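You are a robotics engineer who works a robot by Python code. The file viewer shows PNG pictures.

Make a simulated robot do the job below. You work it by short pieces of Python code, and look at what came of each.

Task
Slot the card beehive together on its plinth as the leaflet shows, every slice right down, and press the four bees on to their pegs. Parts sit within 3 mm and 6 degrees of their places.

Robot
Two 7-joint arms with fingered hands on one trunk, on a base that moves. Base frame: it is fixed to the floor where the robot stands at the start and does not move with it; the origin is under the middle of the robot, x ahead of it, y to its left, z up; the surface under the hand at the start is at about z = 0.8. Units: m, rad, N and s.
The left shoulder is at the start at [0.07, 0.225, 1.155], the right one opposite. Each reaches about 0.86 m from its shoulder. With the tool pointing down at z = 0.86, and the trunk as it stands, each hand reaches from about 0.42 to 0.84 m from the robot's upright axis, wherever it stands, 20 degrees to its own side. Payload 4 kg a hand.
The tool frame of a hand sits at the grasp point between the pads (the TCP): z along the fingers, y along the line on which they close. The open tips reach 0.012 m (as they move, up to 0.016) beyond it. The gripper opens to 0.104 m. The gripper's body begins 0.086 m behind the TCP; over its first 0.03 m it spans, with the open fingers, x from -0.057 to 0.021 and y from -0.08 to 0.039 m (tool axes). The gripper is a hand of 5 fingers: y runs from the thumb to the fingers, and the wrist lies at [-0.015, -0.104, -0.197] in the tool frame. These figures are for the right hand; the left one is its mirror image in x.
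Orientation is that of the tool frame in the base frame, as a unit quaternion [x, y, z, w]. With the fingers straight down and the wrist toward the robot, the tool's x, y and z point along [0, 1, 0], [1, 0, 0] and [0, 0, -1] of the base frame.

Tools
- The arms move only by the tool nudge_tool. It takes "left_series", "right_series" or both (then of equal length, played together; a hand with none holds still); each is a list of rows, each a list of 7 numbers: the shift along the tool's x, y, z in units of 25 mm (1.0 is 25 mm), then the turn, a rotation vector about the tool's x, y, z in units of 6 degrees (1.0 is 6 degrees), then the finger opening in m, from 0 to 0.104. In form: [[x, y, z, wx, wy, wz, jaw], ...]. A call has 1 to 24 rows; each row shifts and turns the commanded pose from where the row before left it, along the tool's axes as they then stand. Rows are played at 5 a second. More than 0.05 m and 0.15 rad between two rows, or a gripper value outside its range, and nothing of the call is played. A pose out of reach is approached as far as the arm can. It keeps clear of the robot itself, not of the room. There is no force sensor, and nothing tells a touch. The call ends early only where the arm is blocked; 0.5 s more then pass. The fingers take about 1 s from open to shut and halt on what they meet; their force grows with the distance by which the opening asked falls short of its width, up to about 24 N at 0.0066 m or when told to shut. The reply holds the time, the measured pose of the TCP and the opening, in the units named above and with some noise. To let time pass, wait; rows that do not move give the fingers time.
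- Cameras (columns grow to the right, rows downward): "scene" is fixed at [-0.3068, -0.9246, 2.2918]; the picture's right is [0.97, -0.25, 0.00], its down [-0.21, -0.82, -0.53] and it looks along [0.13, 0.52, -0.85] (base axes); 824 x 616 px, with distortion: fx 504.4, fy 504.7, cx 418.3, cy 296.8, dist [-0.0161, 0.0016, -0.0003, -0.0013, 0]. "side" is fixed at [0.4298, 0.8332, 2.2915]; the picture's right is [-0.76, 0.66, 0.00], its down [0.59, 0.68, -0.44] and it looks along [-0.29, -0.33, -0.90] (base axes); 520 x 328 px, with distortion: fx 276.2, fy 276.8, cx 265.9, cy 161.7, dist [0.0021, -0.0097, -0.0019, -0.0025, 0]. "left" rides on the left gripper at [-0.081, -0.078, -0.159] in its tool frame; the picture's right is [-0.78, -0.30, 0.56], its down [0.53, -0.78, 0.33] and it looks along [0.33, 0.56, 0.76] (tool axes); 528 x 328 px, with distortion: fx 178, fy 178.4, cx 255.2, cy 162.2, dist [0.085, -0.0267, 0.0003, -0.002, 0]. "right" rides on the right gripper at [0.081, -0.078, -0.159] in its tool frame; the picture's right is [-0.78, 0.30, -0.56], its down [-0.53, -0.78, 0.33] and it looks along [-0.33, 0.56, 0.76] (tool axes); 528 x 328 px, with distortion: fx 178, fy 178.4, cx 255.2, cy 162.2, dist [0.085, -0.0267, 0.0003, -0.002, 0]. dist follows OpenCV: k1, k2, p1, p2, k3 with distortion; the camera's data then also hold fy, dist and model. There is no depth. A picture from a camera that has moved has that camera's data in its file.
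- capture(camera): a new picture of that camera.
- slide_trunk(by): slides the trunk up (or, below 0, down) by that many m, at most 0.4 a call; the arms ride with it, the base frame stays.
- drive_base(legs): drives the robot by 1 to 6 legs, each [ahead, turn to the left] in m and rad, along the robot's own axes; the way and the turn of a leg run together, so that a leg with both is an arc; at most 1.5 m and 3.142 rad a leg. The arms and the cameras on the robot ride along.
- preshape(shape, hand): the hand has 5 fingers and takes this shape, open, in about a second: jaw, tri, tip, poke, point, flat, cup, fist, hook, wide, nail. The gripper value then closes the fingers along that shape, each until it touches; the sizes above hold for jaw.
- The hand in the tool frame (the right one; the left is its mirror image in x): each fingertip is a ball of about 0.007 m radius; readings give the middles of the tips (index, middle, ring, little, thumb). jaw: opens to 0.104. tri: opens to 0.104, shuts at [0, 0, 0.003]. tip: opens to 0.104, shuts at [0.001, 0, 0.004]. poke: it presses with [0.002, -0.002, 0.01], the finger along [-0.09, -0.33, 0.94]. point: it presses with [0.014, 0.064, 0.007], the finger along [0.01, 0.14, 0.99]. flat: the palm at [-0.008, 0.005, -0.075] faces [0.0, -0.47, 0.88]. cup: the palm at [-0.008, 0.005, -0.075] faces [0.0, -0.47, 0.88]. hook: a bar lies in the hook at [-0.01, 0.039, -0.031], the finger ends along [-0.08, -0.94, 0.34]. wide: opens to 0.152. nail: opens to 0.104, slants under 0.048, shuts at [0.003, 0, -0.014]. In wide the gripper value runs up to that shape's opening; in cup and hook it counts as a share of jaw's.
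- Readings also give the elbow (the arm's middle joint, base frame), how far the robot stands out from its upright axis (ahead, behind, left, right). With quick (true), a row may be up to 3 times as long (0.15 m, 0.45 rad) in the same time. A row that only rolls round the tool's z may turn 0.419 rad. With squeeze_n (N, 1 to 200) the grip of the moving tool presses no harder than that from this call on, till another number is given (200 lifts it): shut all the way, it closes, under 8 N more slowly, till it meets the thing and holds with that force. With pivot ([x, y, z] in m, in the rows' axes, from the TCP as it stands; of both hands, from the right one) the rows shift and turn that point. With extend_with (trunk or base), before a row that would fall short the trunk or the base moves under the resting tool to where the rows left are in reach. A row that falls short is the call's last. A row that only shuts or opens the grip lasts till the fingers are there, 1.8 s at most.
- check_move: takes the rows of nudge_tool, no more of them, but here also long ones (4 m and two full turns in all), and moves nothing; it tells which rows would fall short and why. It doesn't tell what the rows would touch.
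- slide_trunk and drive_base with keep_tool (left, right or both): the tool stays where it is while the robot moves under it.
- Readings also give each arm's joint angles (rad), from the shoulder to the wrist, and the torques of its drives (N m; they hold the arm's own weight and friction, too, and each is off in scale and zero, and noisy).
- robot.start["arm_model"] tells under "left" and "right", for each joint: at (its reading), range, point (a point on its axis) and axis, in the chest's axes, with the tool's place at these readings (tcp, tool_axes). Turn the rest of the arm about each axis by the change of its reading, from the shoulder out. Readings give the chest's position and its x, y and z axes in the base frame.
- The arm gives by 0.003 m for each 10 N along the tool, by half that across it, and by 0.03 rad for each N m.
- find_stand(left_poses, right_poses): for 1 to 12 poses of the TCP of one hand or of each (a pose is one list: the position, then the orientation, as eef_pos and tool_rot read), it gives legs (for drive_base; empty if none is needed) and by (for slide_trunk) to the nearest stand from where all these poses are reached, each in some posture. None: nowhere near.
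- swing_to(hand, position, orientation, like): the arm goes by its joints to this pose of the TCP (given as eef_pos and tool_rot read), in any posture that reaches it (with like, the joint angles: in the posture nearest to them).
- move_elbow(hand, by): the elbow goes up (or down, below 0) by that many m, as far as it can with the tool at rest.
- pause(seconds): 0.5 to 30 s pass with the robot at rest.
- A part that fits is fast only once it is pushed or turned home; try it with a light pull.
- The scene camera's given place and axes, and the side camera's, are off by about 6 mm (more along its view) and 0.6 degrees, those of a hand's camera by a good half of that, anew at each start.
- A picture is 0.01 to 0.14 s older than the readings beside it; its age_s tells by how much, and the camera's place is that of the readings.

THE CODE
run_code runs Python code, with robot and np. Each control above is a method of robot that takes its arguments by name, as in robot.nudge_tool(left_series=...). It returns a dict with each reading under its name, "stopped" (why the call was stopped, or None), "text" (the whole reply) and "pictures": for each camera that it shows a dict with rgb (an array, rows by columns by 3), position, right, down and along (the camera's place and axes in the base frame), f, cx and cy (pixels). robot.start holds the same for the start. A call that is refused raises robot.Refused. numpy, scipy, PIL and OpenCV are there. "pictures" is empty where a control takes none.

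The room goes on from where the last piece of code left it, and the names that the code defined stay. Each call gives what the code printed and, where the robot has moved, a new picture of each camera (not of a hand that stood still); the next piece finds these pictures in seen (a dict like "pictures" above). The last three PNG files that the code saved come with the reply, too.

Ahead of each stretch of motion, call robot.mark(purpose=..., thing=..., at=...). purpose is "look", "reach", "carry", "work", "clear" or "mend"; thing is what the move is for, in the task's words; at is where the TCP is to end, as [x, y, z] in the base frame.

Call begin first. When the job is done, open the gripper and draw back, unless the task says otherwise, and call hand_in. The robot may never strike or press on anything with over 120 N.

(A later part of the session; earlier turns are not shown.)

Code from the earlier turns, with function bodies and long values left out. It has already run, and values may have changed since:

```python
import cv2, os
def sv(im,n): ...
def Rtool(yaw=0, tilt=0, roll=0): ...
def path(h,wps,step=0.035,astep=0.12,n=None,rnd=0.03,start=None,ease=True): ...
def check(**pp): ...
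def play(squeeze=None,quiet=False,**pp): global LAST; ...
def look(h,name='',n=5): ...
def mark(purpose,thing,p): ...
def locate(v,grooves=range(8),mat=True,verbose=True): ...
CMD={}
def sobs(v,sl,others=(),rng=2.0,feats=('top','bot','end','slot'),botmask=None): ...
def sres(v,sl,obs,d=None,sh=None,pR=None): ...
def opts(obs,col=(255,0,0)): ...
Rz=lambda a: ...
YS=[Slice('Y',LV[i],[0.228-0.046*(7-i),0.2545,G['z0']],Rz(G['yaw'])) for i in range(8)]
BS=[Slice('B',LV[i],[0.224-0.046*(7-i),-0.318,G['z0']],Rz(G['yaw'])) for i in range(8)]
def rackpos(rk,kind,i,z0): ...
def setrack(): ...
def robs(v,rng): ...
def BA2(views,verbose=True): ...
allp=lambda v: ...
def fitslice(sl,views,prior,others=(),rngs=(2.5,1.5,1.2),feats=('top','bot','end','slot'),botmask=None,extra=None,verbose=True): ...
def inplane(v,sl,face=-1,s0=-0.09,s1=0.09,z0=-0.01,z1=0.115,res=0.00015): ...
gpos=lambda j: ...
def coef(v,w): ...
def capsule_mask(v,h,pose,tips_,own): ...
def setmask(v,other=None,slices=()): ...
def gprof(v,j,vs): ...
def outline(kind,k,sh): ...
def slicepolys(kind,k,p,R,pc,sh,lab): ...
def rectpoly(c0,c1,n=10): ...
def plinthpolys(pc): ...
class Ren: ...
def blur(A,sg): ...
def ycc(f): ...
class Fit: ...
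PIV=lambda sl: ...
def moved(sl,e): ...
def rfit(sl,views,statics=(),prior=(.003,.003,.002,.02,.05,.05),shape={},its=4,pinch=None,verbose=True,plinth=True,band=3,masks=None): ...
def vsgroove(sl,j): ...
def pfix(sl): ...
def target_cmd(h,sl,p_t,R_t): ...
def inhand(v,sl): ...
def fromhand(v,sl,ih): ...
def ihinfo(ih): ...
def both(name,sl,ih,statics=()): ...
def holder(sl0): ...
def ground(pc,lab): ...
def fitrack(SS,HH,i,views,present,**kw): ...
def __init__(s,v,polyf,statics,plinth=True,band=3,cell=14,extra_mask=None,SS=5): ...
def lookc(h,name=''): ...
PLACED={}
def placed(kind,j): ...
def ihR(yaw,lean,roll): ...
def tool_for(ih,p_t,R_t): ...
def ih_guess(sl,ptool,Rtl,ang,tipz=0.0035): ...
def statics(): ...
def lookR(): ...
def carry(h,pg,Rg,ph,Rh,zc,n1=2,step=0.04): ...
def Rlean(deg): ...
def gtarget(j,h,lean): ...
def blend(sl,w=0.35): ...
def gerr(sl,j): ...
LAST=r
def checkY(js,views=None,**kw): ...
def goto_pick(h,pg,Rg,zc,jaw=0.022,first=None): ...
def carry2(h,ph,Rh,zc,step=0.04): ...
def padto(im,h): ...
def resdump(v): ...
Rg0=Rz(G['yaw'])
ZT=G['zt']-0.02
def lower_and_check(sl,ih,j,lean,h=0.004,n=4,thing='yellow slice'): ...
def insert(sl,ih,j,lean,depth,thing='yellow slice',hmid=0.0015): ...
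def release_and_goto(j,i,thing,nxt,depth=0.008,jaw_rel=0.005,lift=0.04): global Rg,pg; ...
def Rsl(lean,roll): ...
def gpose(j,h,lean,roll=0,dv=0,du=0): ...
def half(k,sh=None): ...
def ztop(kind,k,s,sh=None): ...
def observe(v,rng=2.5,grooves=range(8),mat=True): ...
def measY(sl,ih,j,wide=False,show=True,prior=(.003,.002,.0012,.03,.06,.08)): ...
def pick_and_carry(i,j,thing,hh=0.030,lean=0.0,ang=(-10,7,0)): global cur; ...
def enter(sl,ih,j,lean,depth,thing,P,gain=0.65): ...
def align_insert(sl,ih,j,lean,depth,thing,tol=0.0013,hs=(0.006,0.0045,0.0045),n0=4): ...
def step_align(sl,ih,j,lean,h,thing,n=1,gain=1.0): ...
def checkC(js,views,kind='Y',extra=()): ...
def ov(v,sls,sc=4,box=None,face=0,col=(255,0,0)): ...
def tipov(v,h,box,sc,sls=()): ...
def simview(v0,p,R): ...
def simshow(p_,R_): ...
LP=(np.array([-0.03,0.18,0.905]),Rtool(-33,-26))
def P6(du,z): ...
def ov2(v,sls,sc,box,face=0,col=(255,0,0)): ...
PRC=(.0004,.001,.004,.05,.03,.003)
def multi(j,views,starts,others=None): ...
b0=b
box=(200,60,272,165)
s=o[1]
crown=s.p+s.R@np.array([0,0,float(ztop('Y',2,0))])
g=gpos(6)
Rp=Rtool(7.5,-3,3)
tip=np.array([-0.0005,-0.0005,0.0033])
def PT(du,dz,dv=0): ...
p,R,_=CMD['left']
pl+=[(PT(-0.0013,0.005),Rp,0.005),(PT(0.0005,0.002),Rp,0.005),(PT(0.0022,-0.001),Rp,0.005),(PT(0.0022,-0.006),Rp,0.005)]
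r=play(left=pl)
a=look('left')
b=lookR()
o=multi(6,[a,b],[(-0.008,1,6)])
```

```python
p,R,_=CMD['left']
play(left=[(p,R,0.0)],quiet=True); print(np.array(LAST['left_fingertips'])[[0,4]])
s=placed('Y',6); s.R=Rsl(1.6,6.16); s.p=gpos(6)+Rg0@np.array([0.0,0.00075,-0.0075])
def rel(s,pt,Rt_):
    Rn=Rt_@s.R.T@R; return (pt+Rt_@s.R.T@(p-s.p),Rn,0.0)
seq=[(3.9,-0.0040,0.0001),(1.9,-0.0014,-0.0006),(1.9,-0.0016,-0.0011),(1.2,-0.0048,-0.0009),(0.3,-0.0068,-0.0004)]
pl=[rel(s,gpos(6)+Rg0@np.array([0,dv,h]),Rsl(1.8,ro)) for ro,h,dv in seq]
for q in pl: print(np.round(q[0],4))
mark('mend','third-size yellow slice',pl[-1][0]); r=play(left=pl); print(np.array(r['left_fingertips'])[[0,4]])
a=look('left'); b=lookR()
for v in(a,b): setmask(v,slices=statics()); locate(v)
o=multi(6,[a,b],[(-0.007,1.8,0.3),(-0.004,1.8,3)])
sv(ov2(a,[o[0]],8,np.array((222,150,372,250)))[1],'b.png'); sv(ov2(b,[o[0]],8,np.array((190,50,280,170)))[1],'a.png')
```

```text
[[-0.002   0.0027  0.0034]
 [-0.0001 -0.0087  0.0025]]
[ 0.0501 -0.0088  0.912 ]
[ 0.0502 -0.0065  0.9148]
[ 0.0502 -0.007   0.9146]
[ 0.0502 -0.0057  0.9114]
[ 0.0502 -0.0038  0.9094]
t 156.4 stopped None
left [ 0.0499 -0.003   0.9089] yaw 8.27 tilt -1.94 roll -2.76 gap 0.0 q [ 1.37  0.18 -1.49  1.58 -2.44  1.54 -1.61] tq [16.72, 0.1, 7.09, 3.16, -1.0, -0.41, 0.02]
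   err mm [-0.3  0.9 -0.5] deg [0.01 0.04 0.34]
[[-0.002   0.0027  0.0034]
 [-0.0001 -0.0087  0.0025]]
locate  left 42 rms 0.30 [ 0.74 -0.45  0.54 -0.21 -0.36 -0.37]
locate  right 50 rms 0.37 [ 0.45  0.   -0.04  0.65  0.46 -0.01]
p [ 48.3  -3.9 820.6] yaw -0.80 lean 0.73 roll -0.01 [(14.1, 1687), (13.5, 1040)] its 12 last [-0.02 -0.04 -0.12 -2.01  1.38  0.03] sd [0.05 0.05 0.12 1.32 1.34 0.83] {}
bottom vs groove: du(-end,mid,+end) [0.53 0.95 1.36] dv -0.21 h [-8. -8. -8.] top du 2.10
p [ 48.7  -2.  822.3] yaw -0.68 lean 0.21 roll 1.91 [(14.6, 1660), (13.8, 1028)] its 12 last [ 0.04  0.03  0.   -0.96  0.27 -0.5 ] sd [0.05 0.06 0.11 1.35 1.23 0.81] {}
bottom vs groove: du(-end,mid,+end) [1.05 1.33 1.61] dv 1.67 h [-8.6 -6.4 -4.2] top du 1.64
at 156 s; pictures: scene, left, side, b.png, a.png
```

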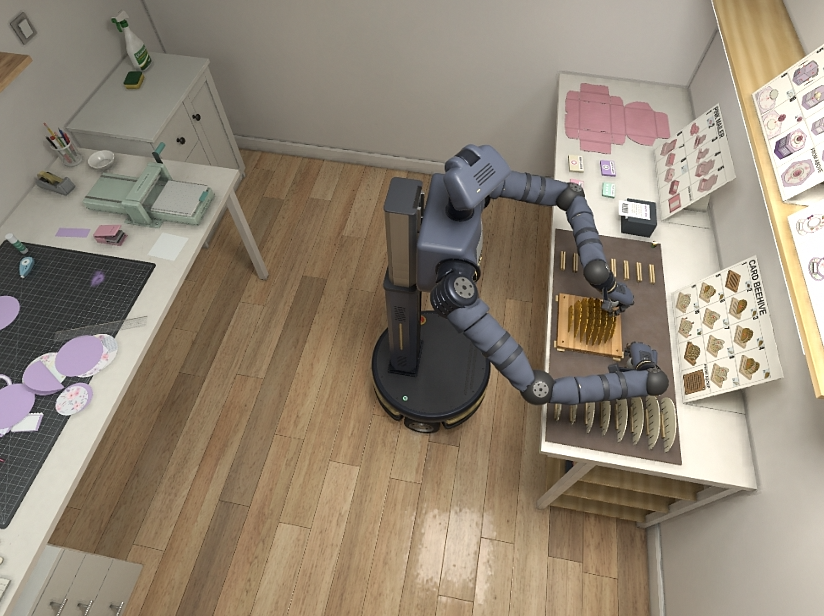

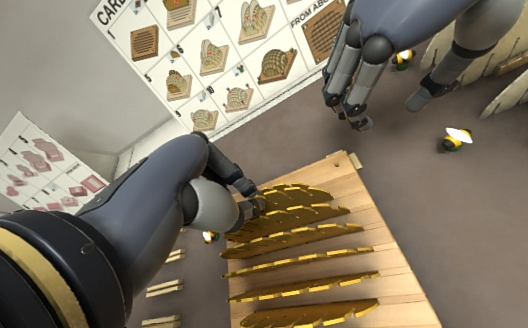

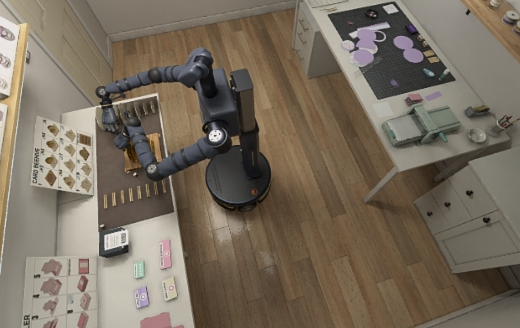

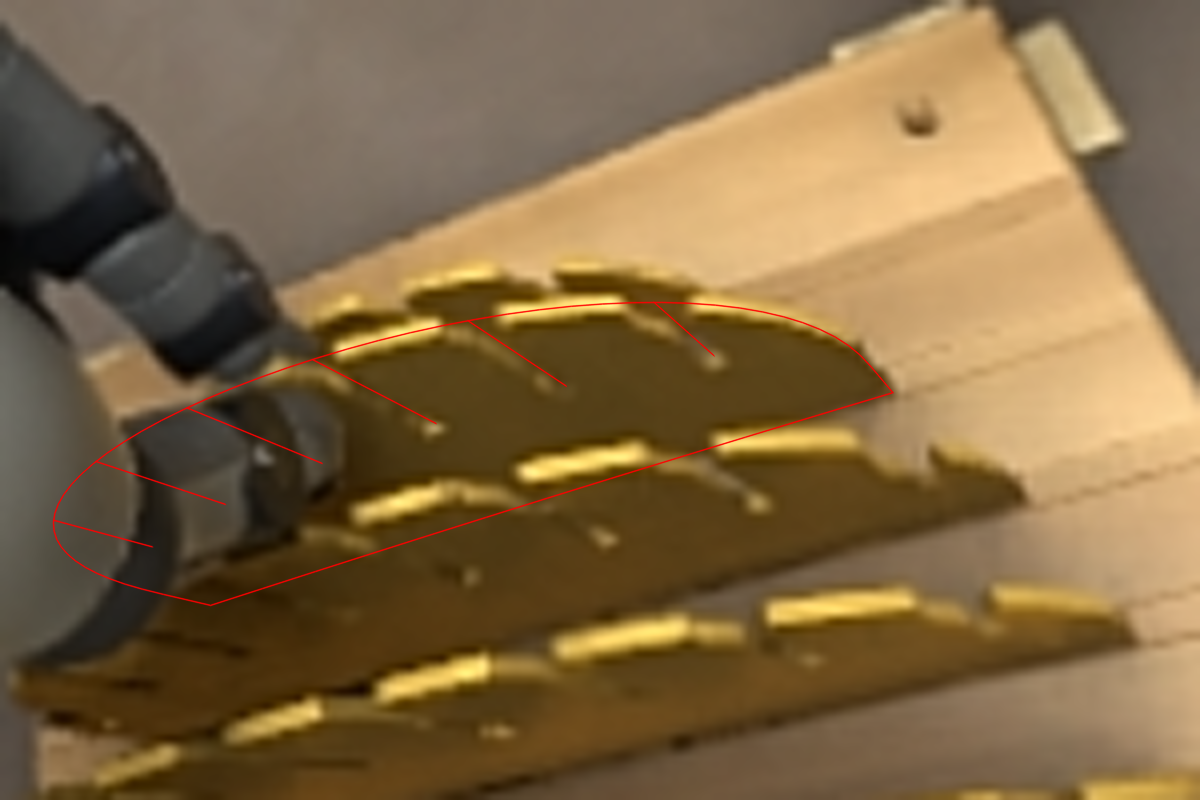

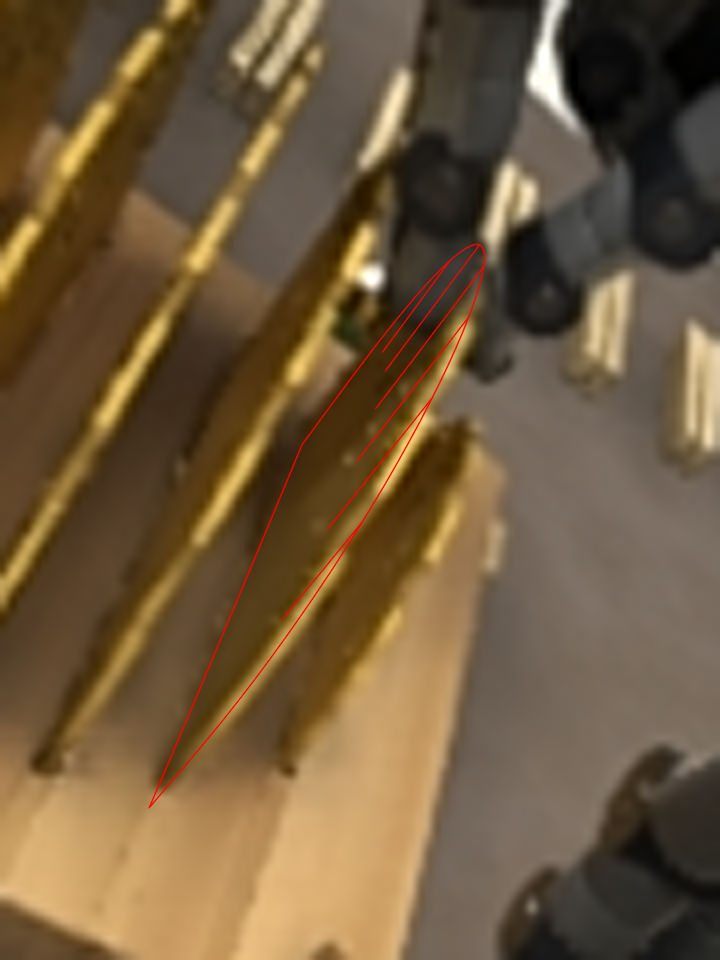

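```python
p,R,_=CMD['left']
mark('clear','third-size yellow slice',p+[0.004,0,0.03])
play(left=[(p,R,0.005)],quiet=True)
pl=[(p+[0.0015,0,0.004],R,0.005),(p+[0.004,0,0.014],R,0.005)]
pl+=path('left',[(p+[0.004,0.01,0.036],R,0.008),([0.03,0.065,0.945],Rtool(0,-6),0.012)],start=pl[-1],step=0.03,rnd=0.01)
r=play(left=pl)
PLACED[('Y',6)]=placed('Y',6)
a=look('left'); b=lookR()
for v in(a,b): setmask(v,slices=statics()); locate(v)
def checkC(js,views,extra=()):
    for j in js:
        s=PLACED[('Y',j)]=placed('Y',j); s.p[2]+=0.0012
        F=rfit(s,views,[o for o in statics() if o is not s]+list(extra),prior=PRC,coarse=0,its=7,verbose=False); print(j,end=' '); vsgroove(s,j)
checkC(range(8),[a,b])
sv(ov2(a,[PLACED[('Y',j)] for j in range(8)],7,np.array((235,110,465,300)))[1],'b.png'); sv(np.hstack(ov2(b,[PLACED[('Y',j)] for j in range(8)],5,np.array((120,20,275,175)))),'a.png')
```

```text
t 163.9 stopped None
left [0.0302 0.0653 0.9455] yaw 0.14 tilt -6.04 roll 0.03 gap 0.0133 q [ 1.42  0.43 -1.47  1.87 -2.44  1.53 -1.73] tq [16.02, -0.36, 6.69, 1.71, -0.82, -0.28, -0.22]
   err mm [0.2 0.3 0.5] deg [ 0.03 -0.04  0.14]
locate  left 62 rms 0.30 [ 0.89 -0.17 -0.47  0.2  -0.14 -0.03]
locate  right 50 rms 0.36 [ 0.36 -0.   -0.02  0.67  0.56  0.08]
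0 bottom vs groove: du(-end,mid,+end) [0.39 0.33 0.27] dv -0.59 h [-13.8 -14.1 -14.4] top du 0.32
1 bottom vs groove: du(-end,mid,+end) [-0.6  -0.59 -0.57] dv -0.87 h [-13.4 -13.5 -13.7] top du 0.00
2 bottom vs groove: du(-end,mid,+end) [-0.29 -0.18 -0.07] dv -0.48 h [-13.6 -13.7 -13.8] top du 0.20
3 bottom vs groove: du(-end,mid,+end) [0.03 0.09 0.14] dv -0.44 h [-13.9 -14.  -14.2] top du 0.23
4 bottom vs groove: du(-end,mid,+end) [0.09 0.14 0.19] dv -0.01 h [-14.  -13.9 -13.8] top du 0.36
5 bottom vs groove: du(-end,mid,+end) [0.24 0.36 0.48] dv 0.29 h [-14.1 -14.1 -14.1] top du -2.12
6 bottom vs groove: du(-end,mid,+end) [0.55 0.33 0.12] dv 0.82 h [-15.6 -15.3 -14.9] top du 2.39
7 bottom vs groove: du(-end,mid,+end) [-0.52 -0.42 -0.32] dv -0.27 h [-15.5 -15.8 -16.1] top du 0.64
at 164 s; pictures: scene, left, side, b.png, a.png
```

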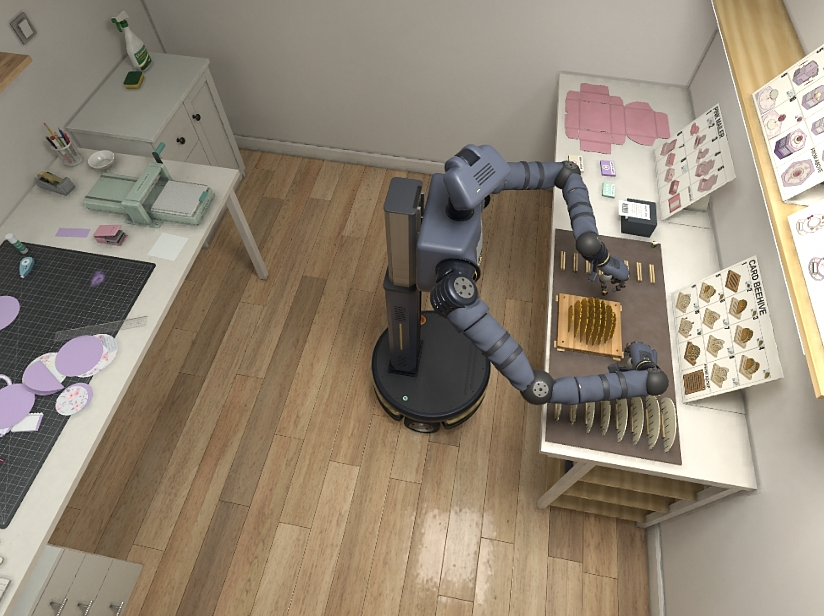

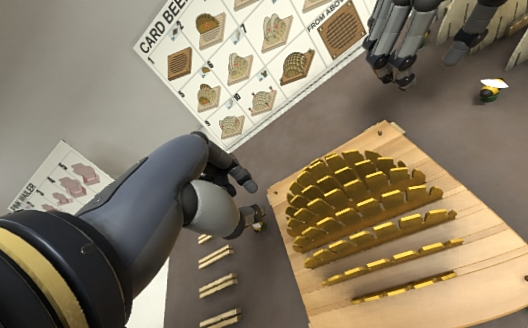

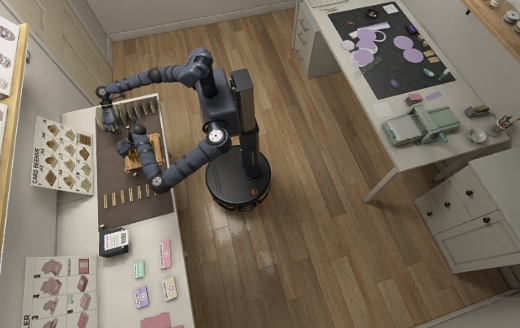

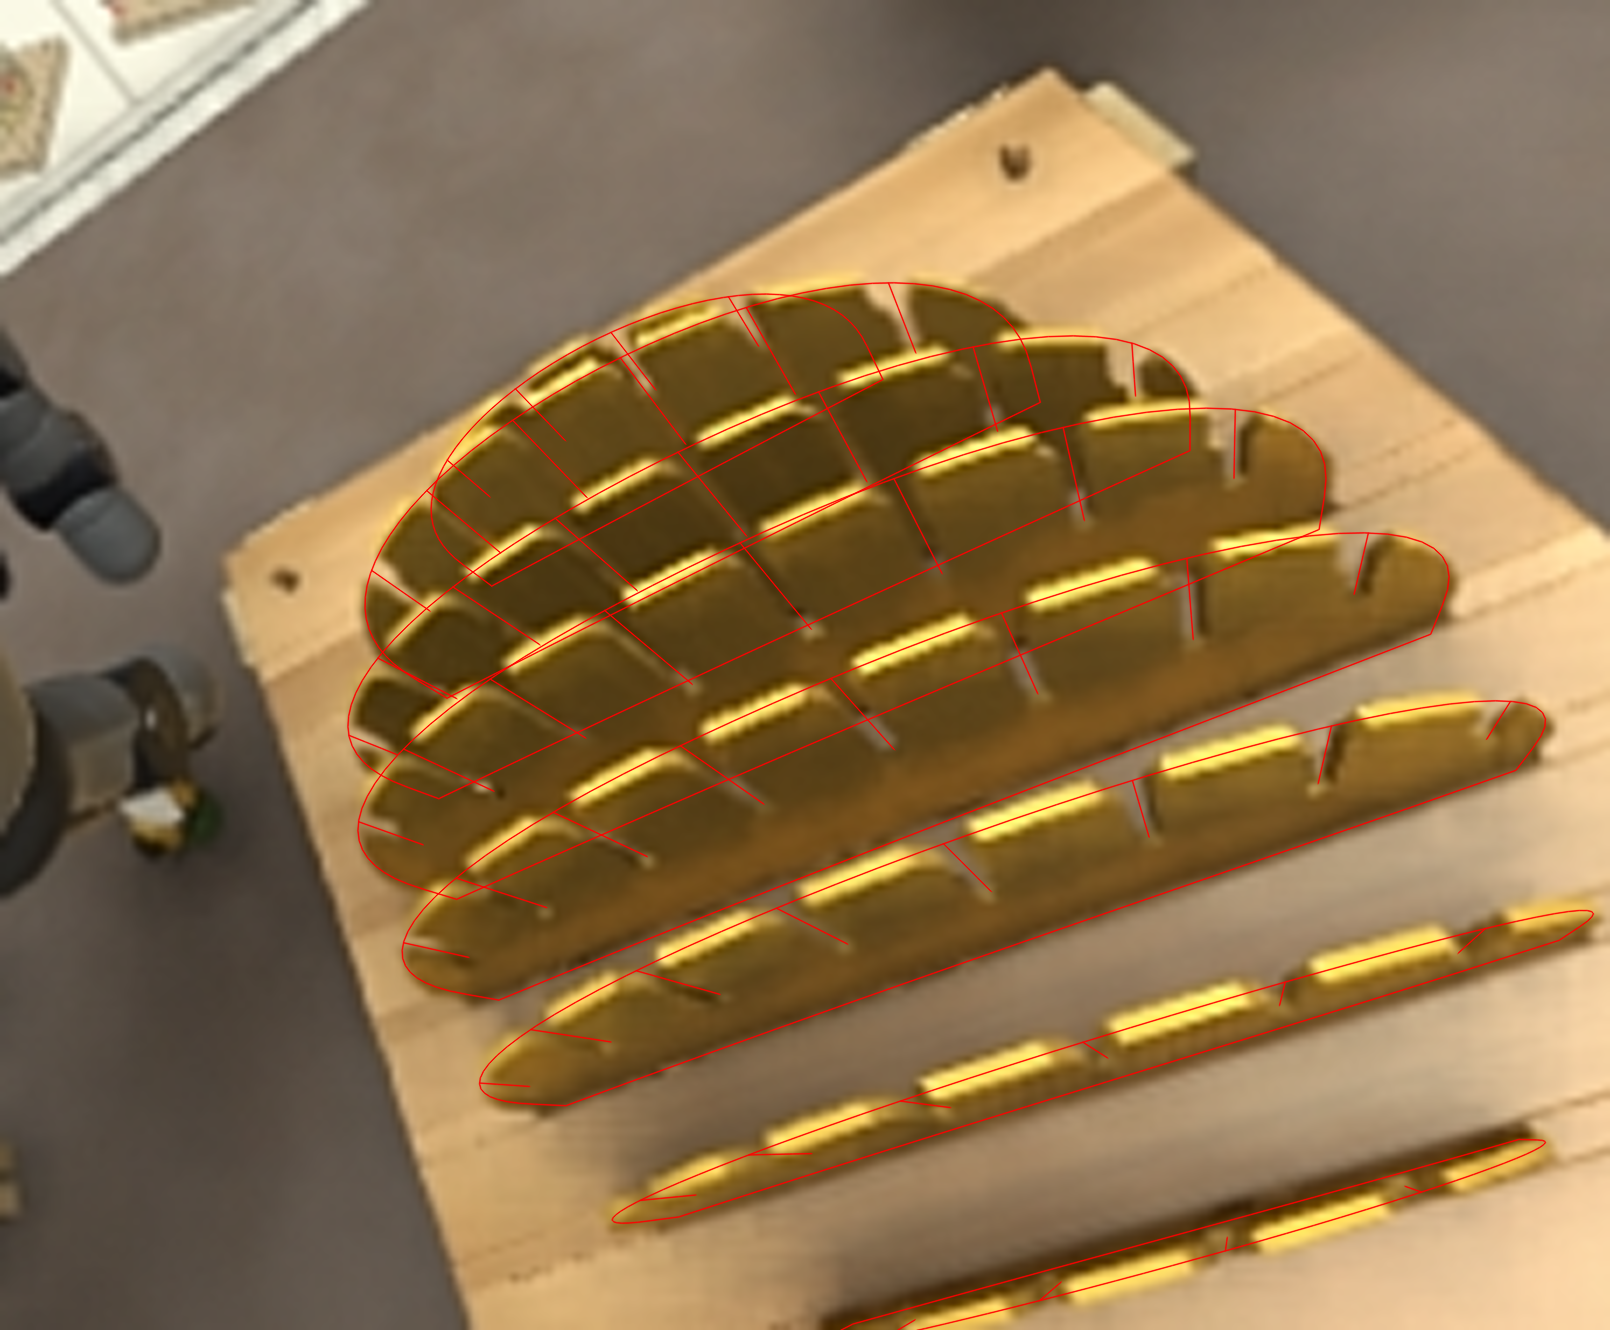

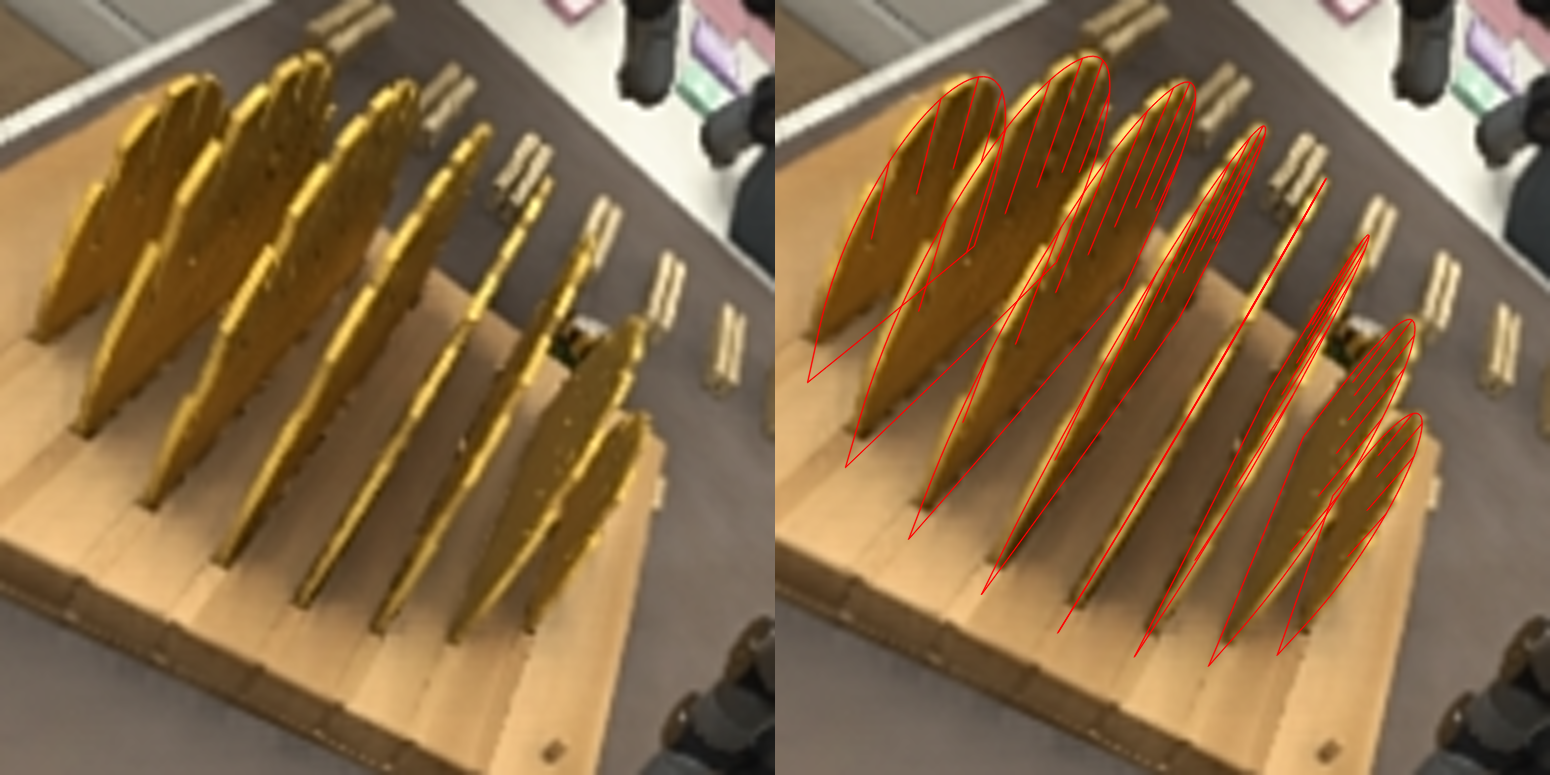

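```python
v=YS[0].views[0]
sv(ov(v,[],11,box=(390,0,528,85))[0],'a.png')
sv(ov(YS[1].views[0],[],12,box=(420,0,528,70))[0],'b.png')
sv(cv2.resize(b.rgb,None,fx=3,fy=3,interpolation=cv2.INTER_CUBIC),'c.png')
```

```text
at 164 s; pictures: a.png, b.png, c.png
```

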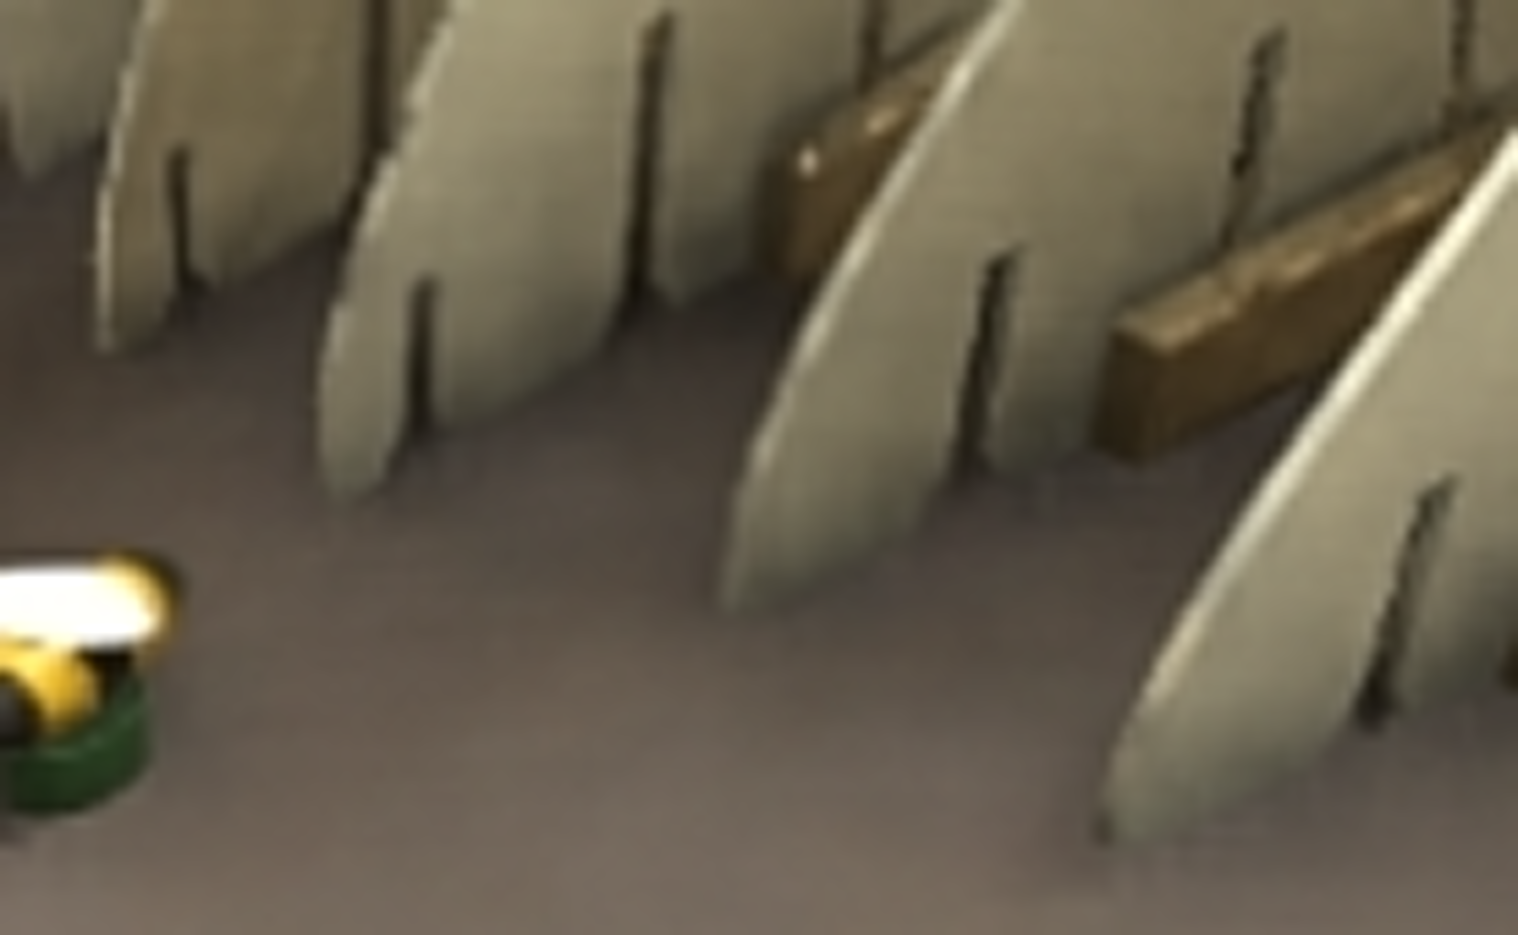

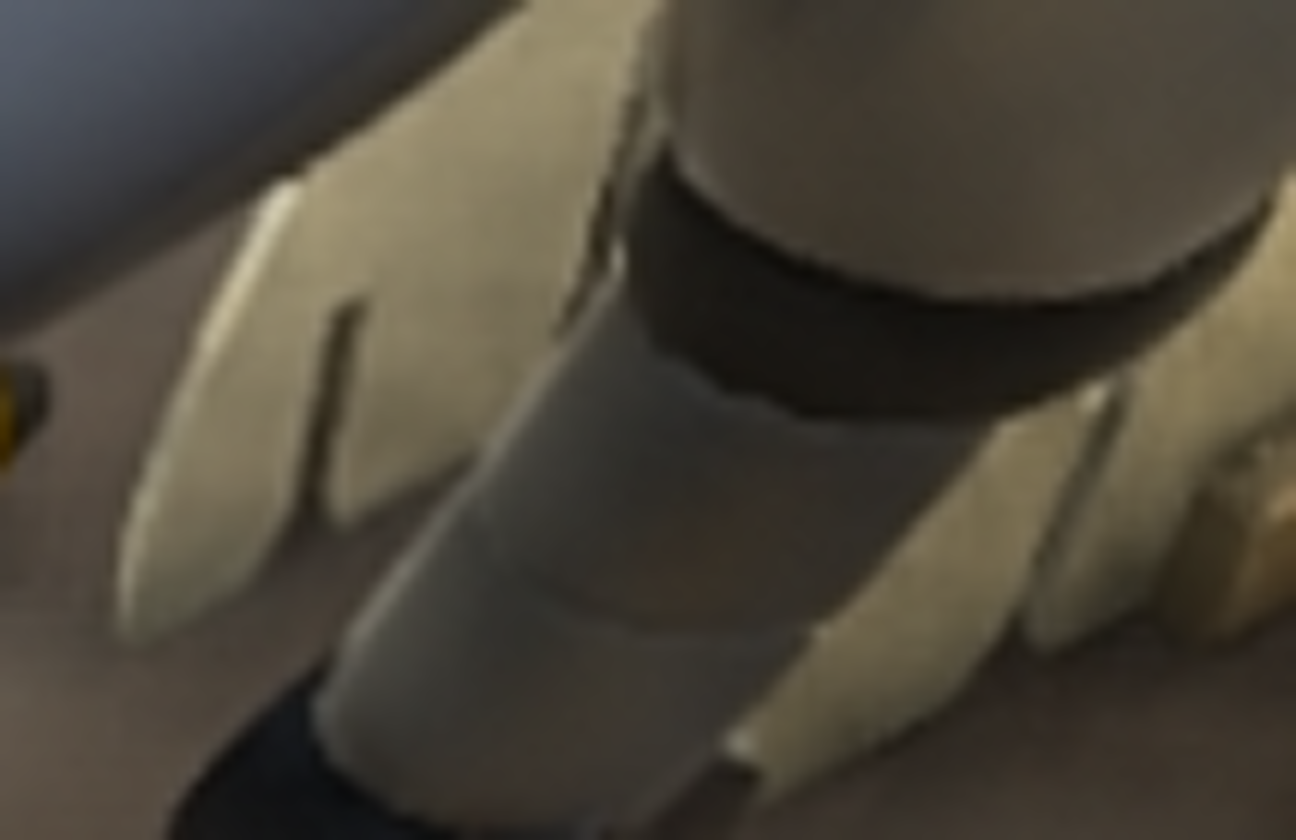

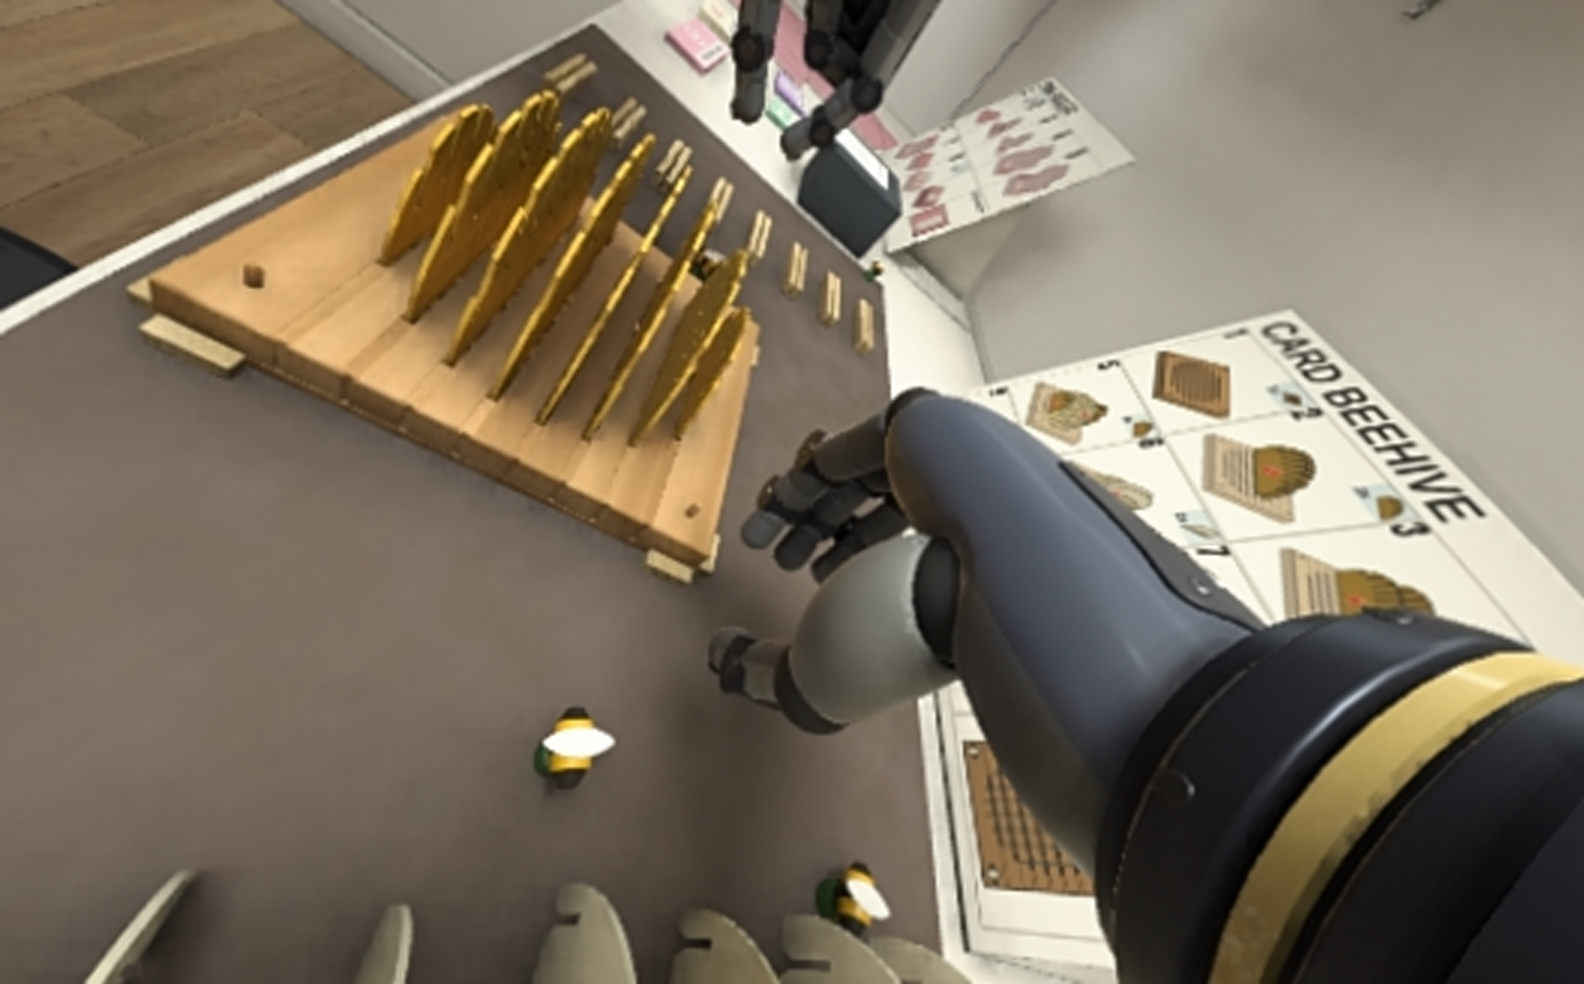

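```python
bLeaf=b; aTop=a
hov=np.array([0.2226,-0.3187,0.945])
mark('reach','largest beige slice',hov)
r=robot.preshape(shape='tri',hand='right'); LAST=r; print(r['stopped'],r['right_fingertips'])
p,R,_=CMD['right']; CMD['right']=(p,R,0.104)
plR=path('right',[([p[0]+0.01,p[1]-0.02,0.945],Rtool(70,-9),0.07),(hov,Rtool(0),0.026)],step=0.035,rnd=0.03)
plL=path('left',[([0.0,0.14,0.94],Rtool(-20,-17),0.02),(LP[0],LP[1],0.03)],step=0.035,rnd=0.02,n=len(plR))
print(len(plR),len(plL)); c=check(left=plL,right=plR)
if 'every row is in reach' in c['text']:
    r=play(left=plL,right=plR,squeeze=10); print(r['right_fingertips'])
```

```text
None [[0.0091, 0.0587, 0.0028], [-0.0091, 0.0587, 0.0038], [-0.0256, -0.0084, -0.0526], [-0.0371, -0.0094, -0.0557], [0.0, -0.0583, 0.0024]]
16 16
every row is in reach
left fingertips at the last pose, as now bent (base frame): [[0.523, -0.088, 0.908], [0.511, -0.05, 0.947], [0.521, -0.037, 0.952], [0.528, -0.028, 0.958], [0.511, -0.067, 0.897]]
right fingertips at the last pose, as now bent (base frame): [[0.601, -0.649, 0.942], [0.595, -0.666, 0.941], [0.529, -0.653, 1.0], [0.522, -0.663, 1.005], [0.491, -0.609, 0.944]]
t 169.3 stopped None
left [-0.0307  0.1792  0.9052] yaw -32.52 tilt -25.58 roll 0.03 gap 0.0316 q [ 1.12  1.14 -1.5   2.24 -2.86  0.61 -2.03] tq [10.4, 3.9, 6.23, 3.6, -0.62, -0.6, -0.07]
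right [ 0.2227 -0.3191  0.9461] yaw -0.08 tilt -0.03 roll -0.16 gap 0.0252 q [ 1.38  0.63 -1.14  0.86  1.12 -1.06  0.2 ] tq [27.43, 1.61, 3.43, 2.94, -0.15, 0.65, -0.02]
   err mm [-0.7 -0.8  0.2] deg [0.24 0.34 0.49]
   err mm [ 0.1 -0.4  1.1] deg [-0.16 -0.03 -0.08]
[[0.0077, 0.0153, 0.0038], [-0.0092, 0.0173, 0.0016], [-0.0256, -0.0062, -0.0584], [-0.0362, -0.0076, -0.0641], [0.0014, -0.0118, -0.0002]]
at 169 s; pictures: scene, right, left, side
```

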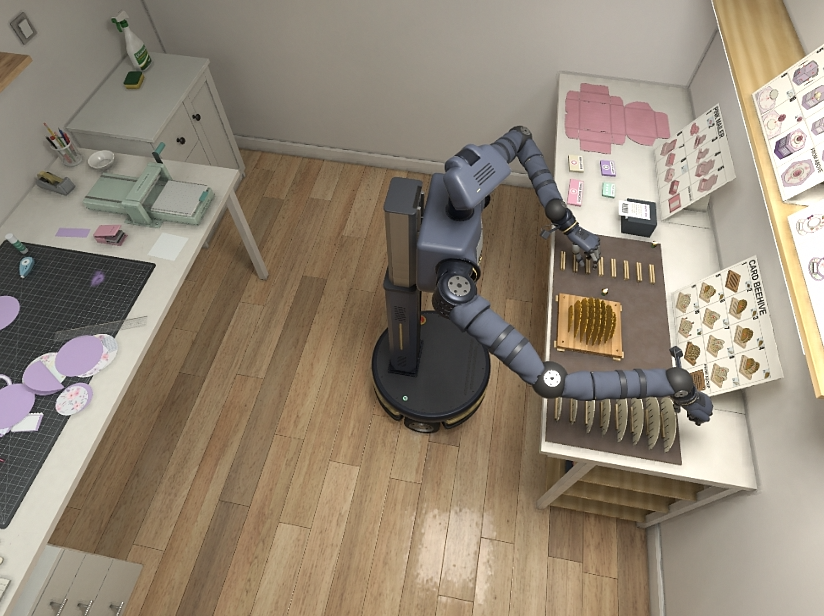

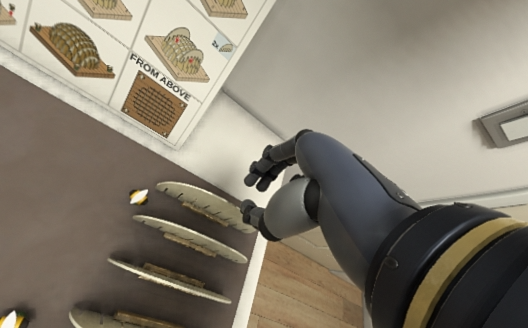

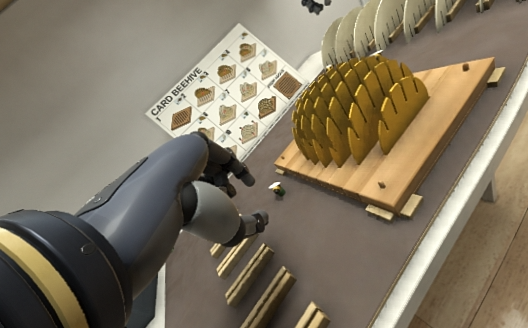

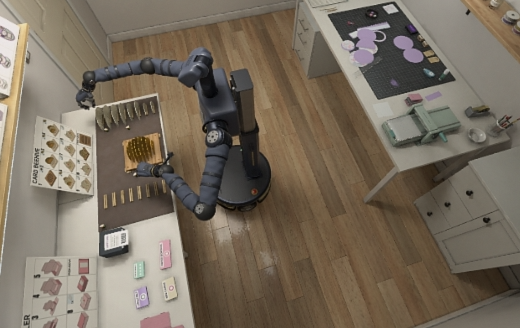

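```python
bR=lookc('right'); aL=look('left'); setmask(aL,slices=statics()); locate(aL)
sv(ov(bR,[],9,box=(20,0,200,150))[0],'a.png')
for i in range(8): BS[i].p[2]=ZT
sv(np.hstack(ov2(bR,BS[3:],4,np.array((60,160,280,328)))),'b.png')
sv(np.vstack(ov2(aL,BS,6,np.array((300,0,528,75)))),'c.png')
```

```text
locate  left 33 rms 0.39 [ 0.36 -0.2  -0.28 -0.14  0.6  -0.15]
at 169 s; pictures: a.png, b.png, c.png
```

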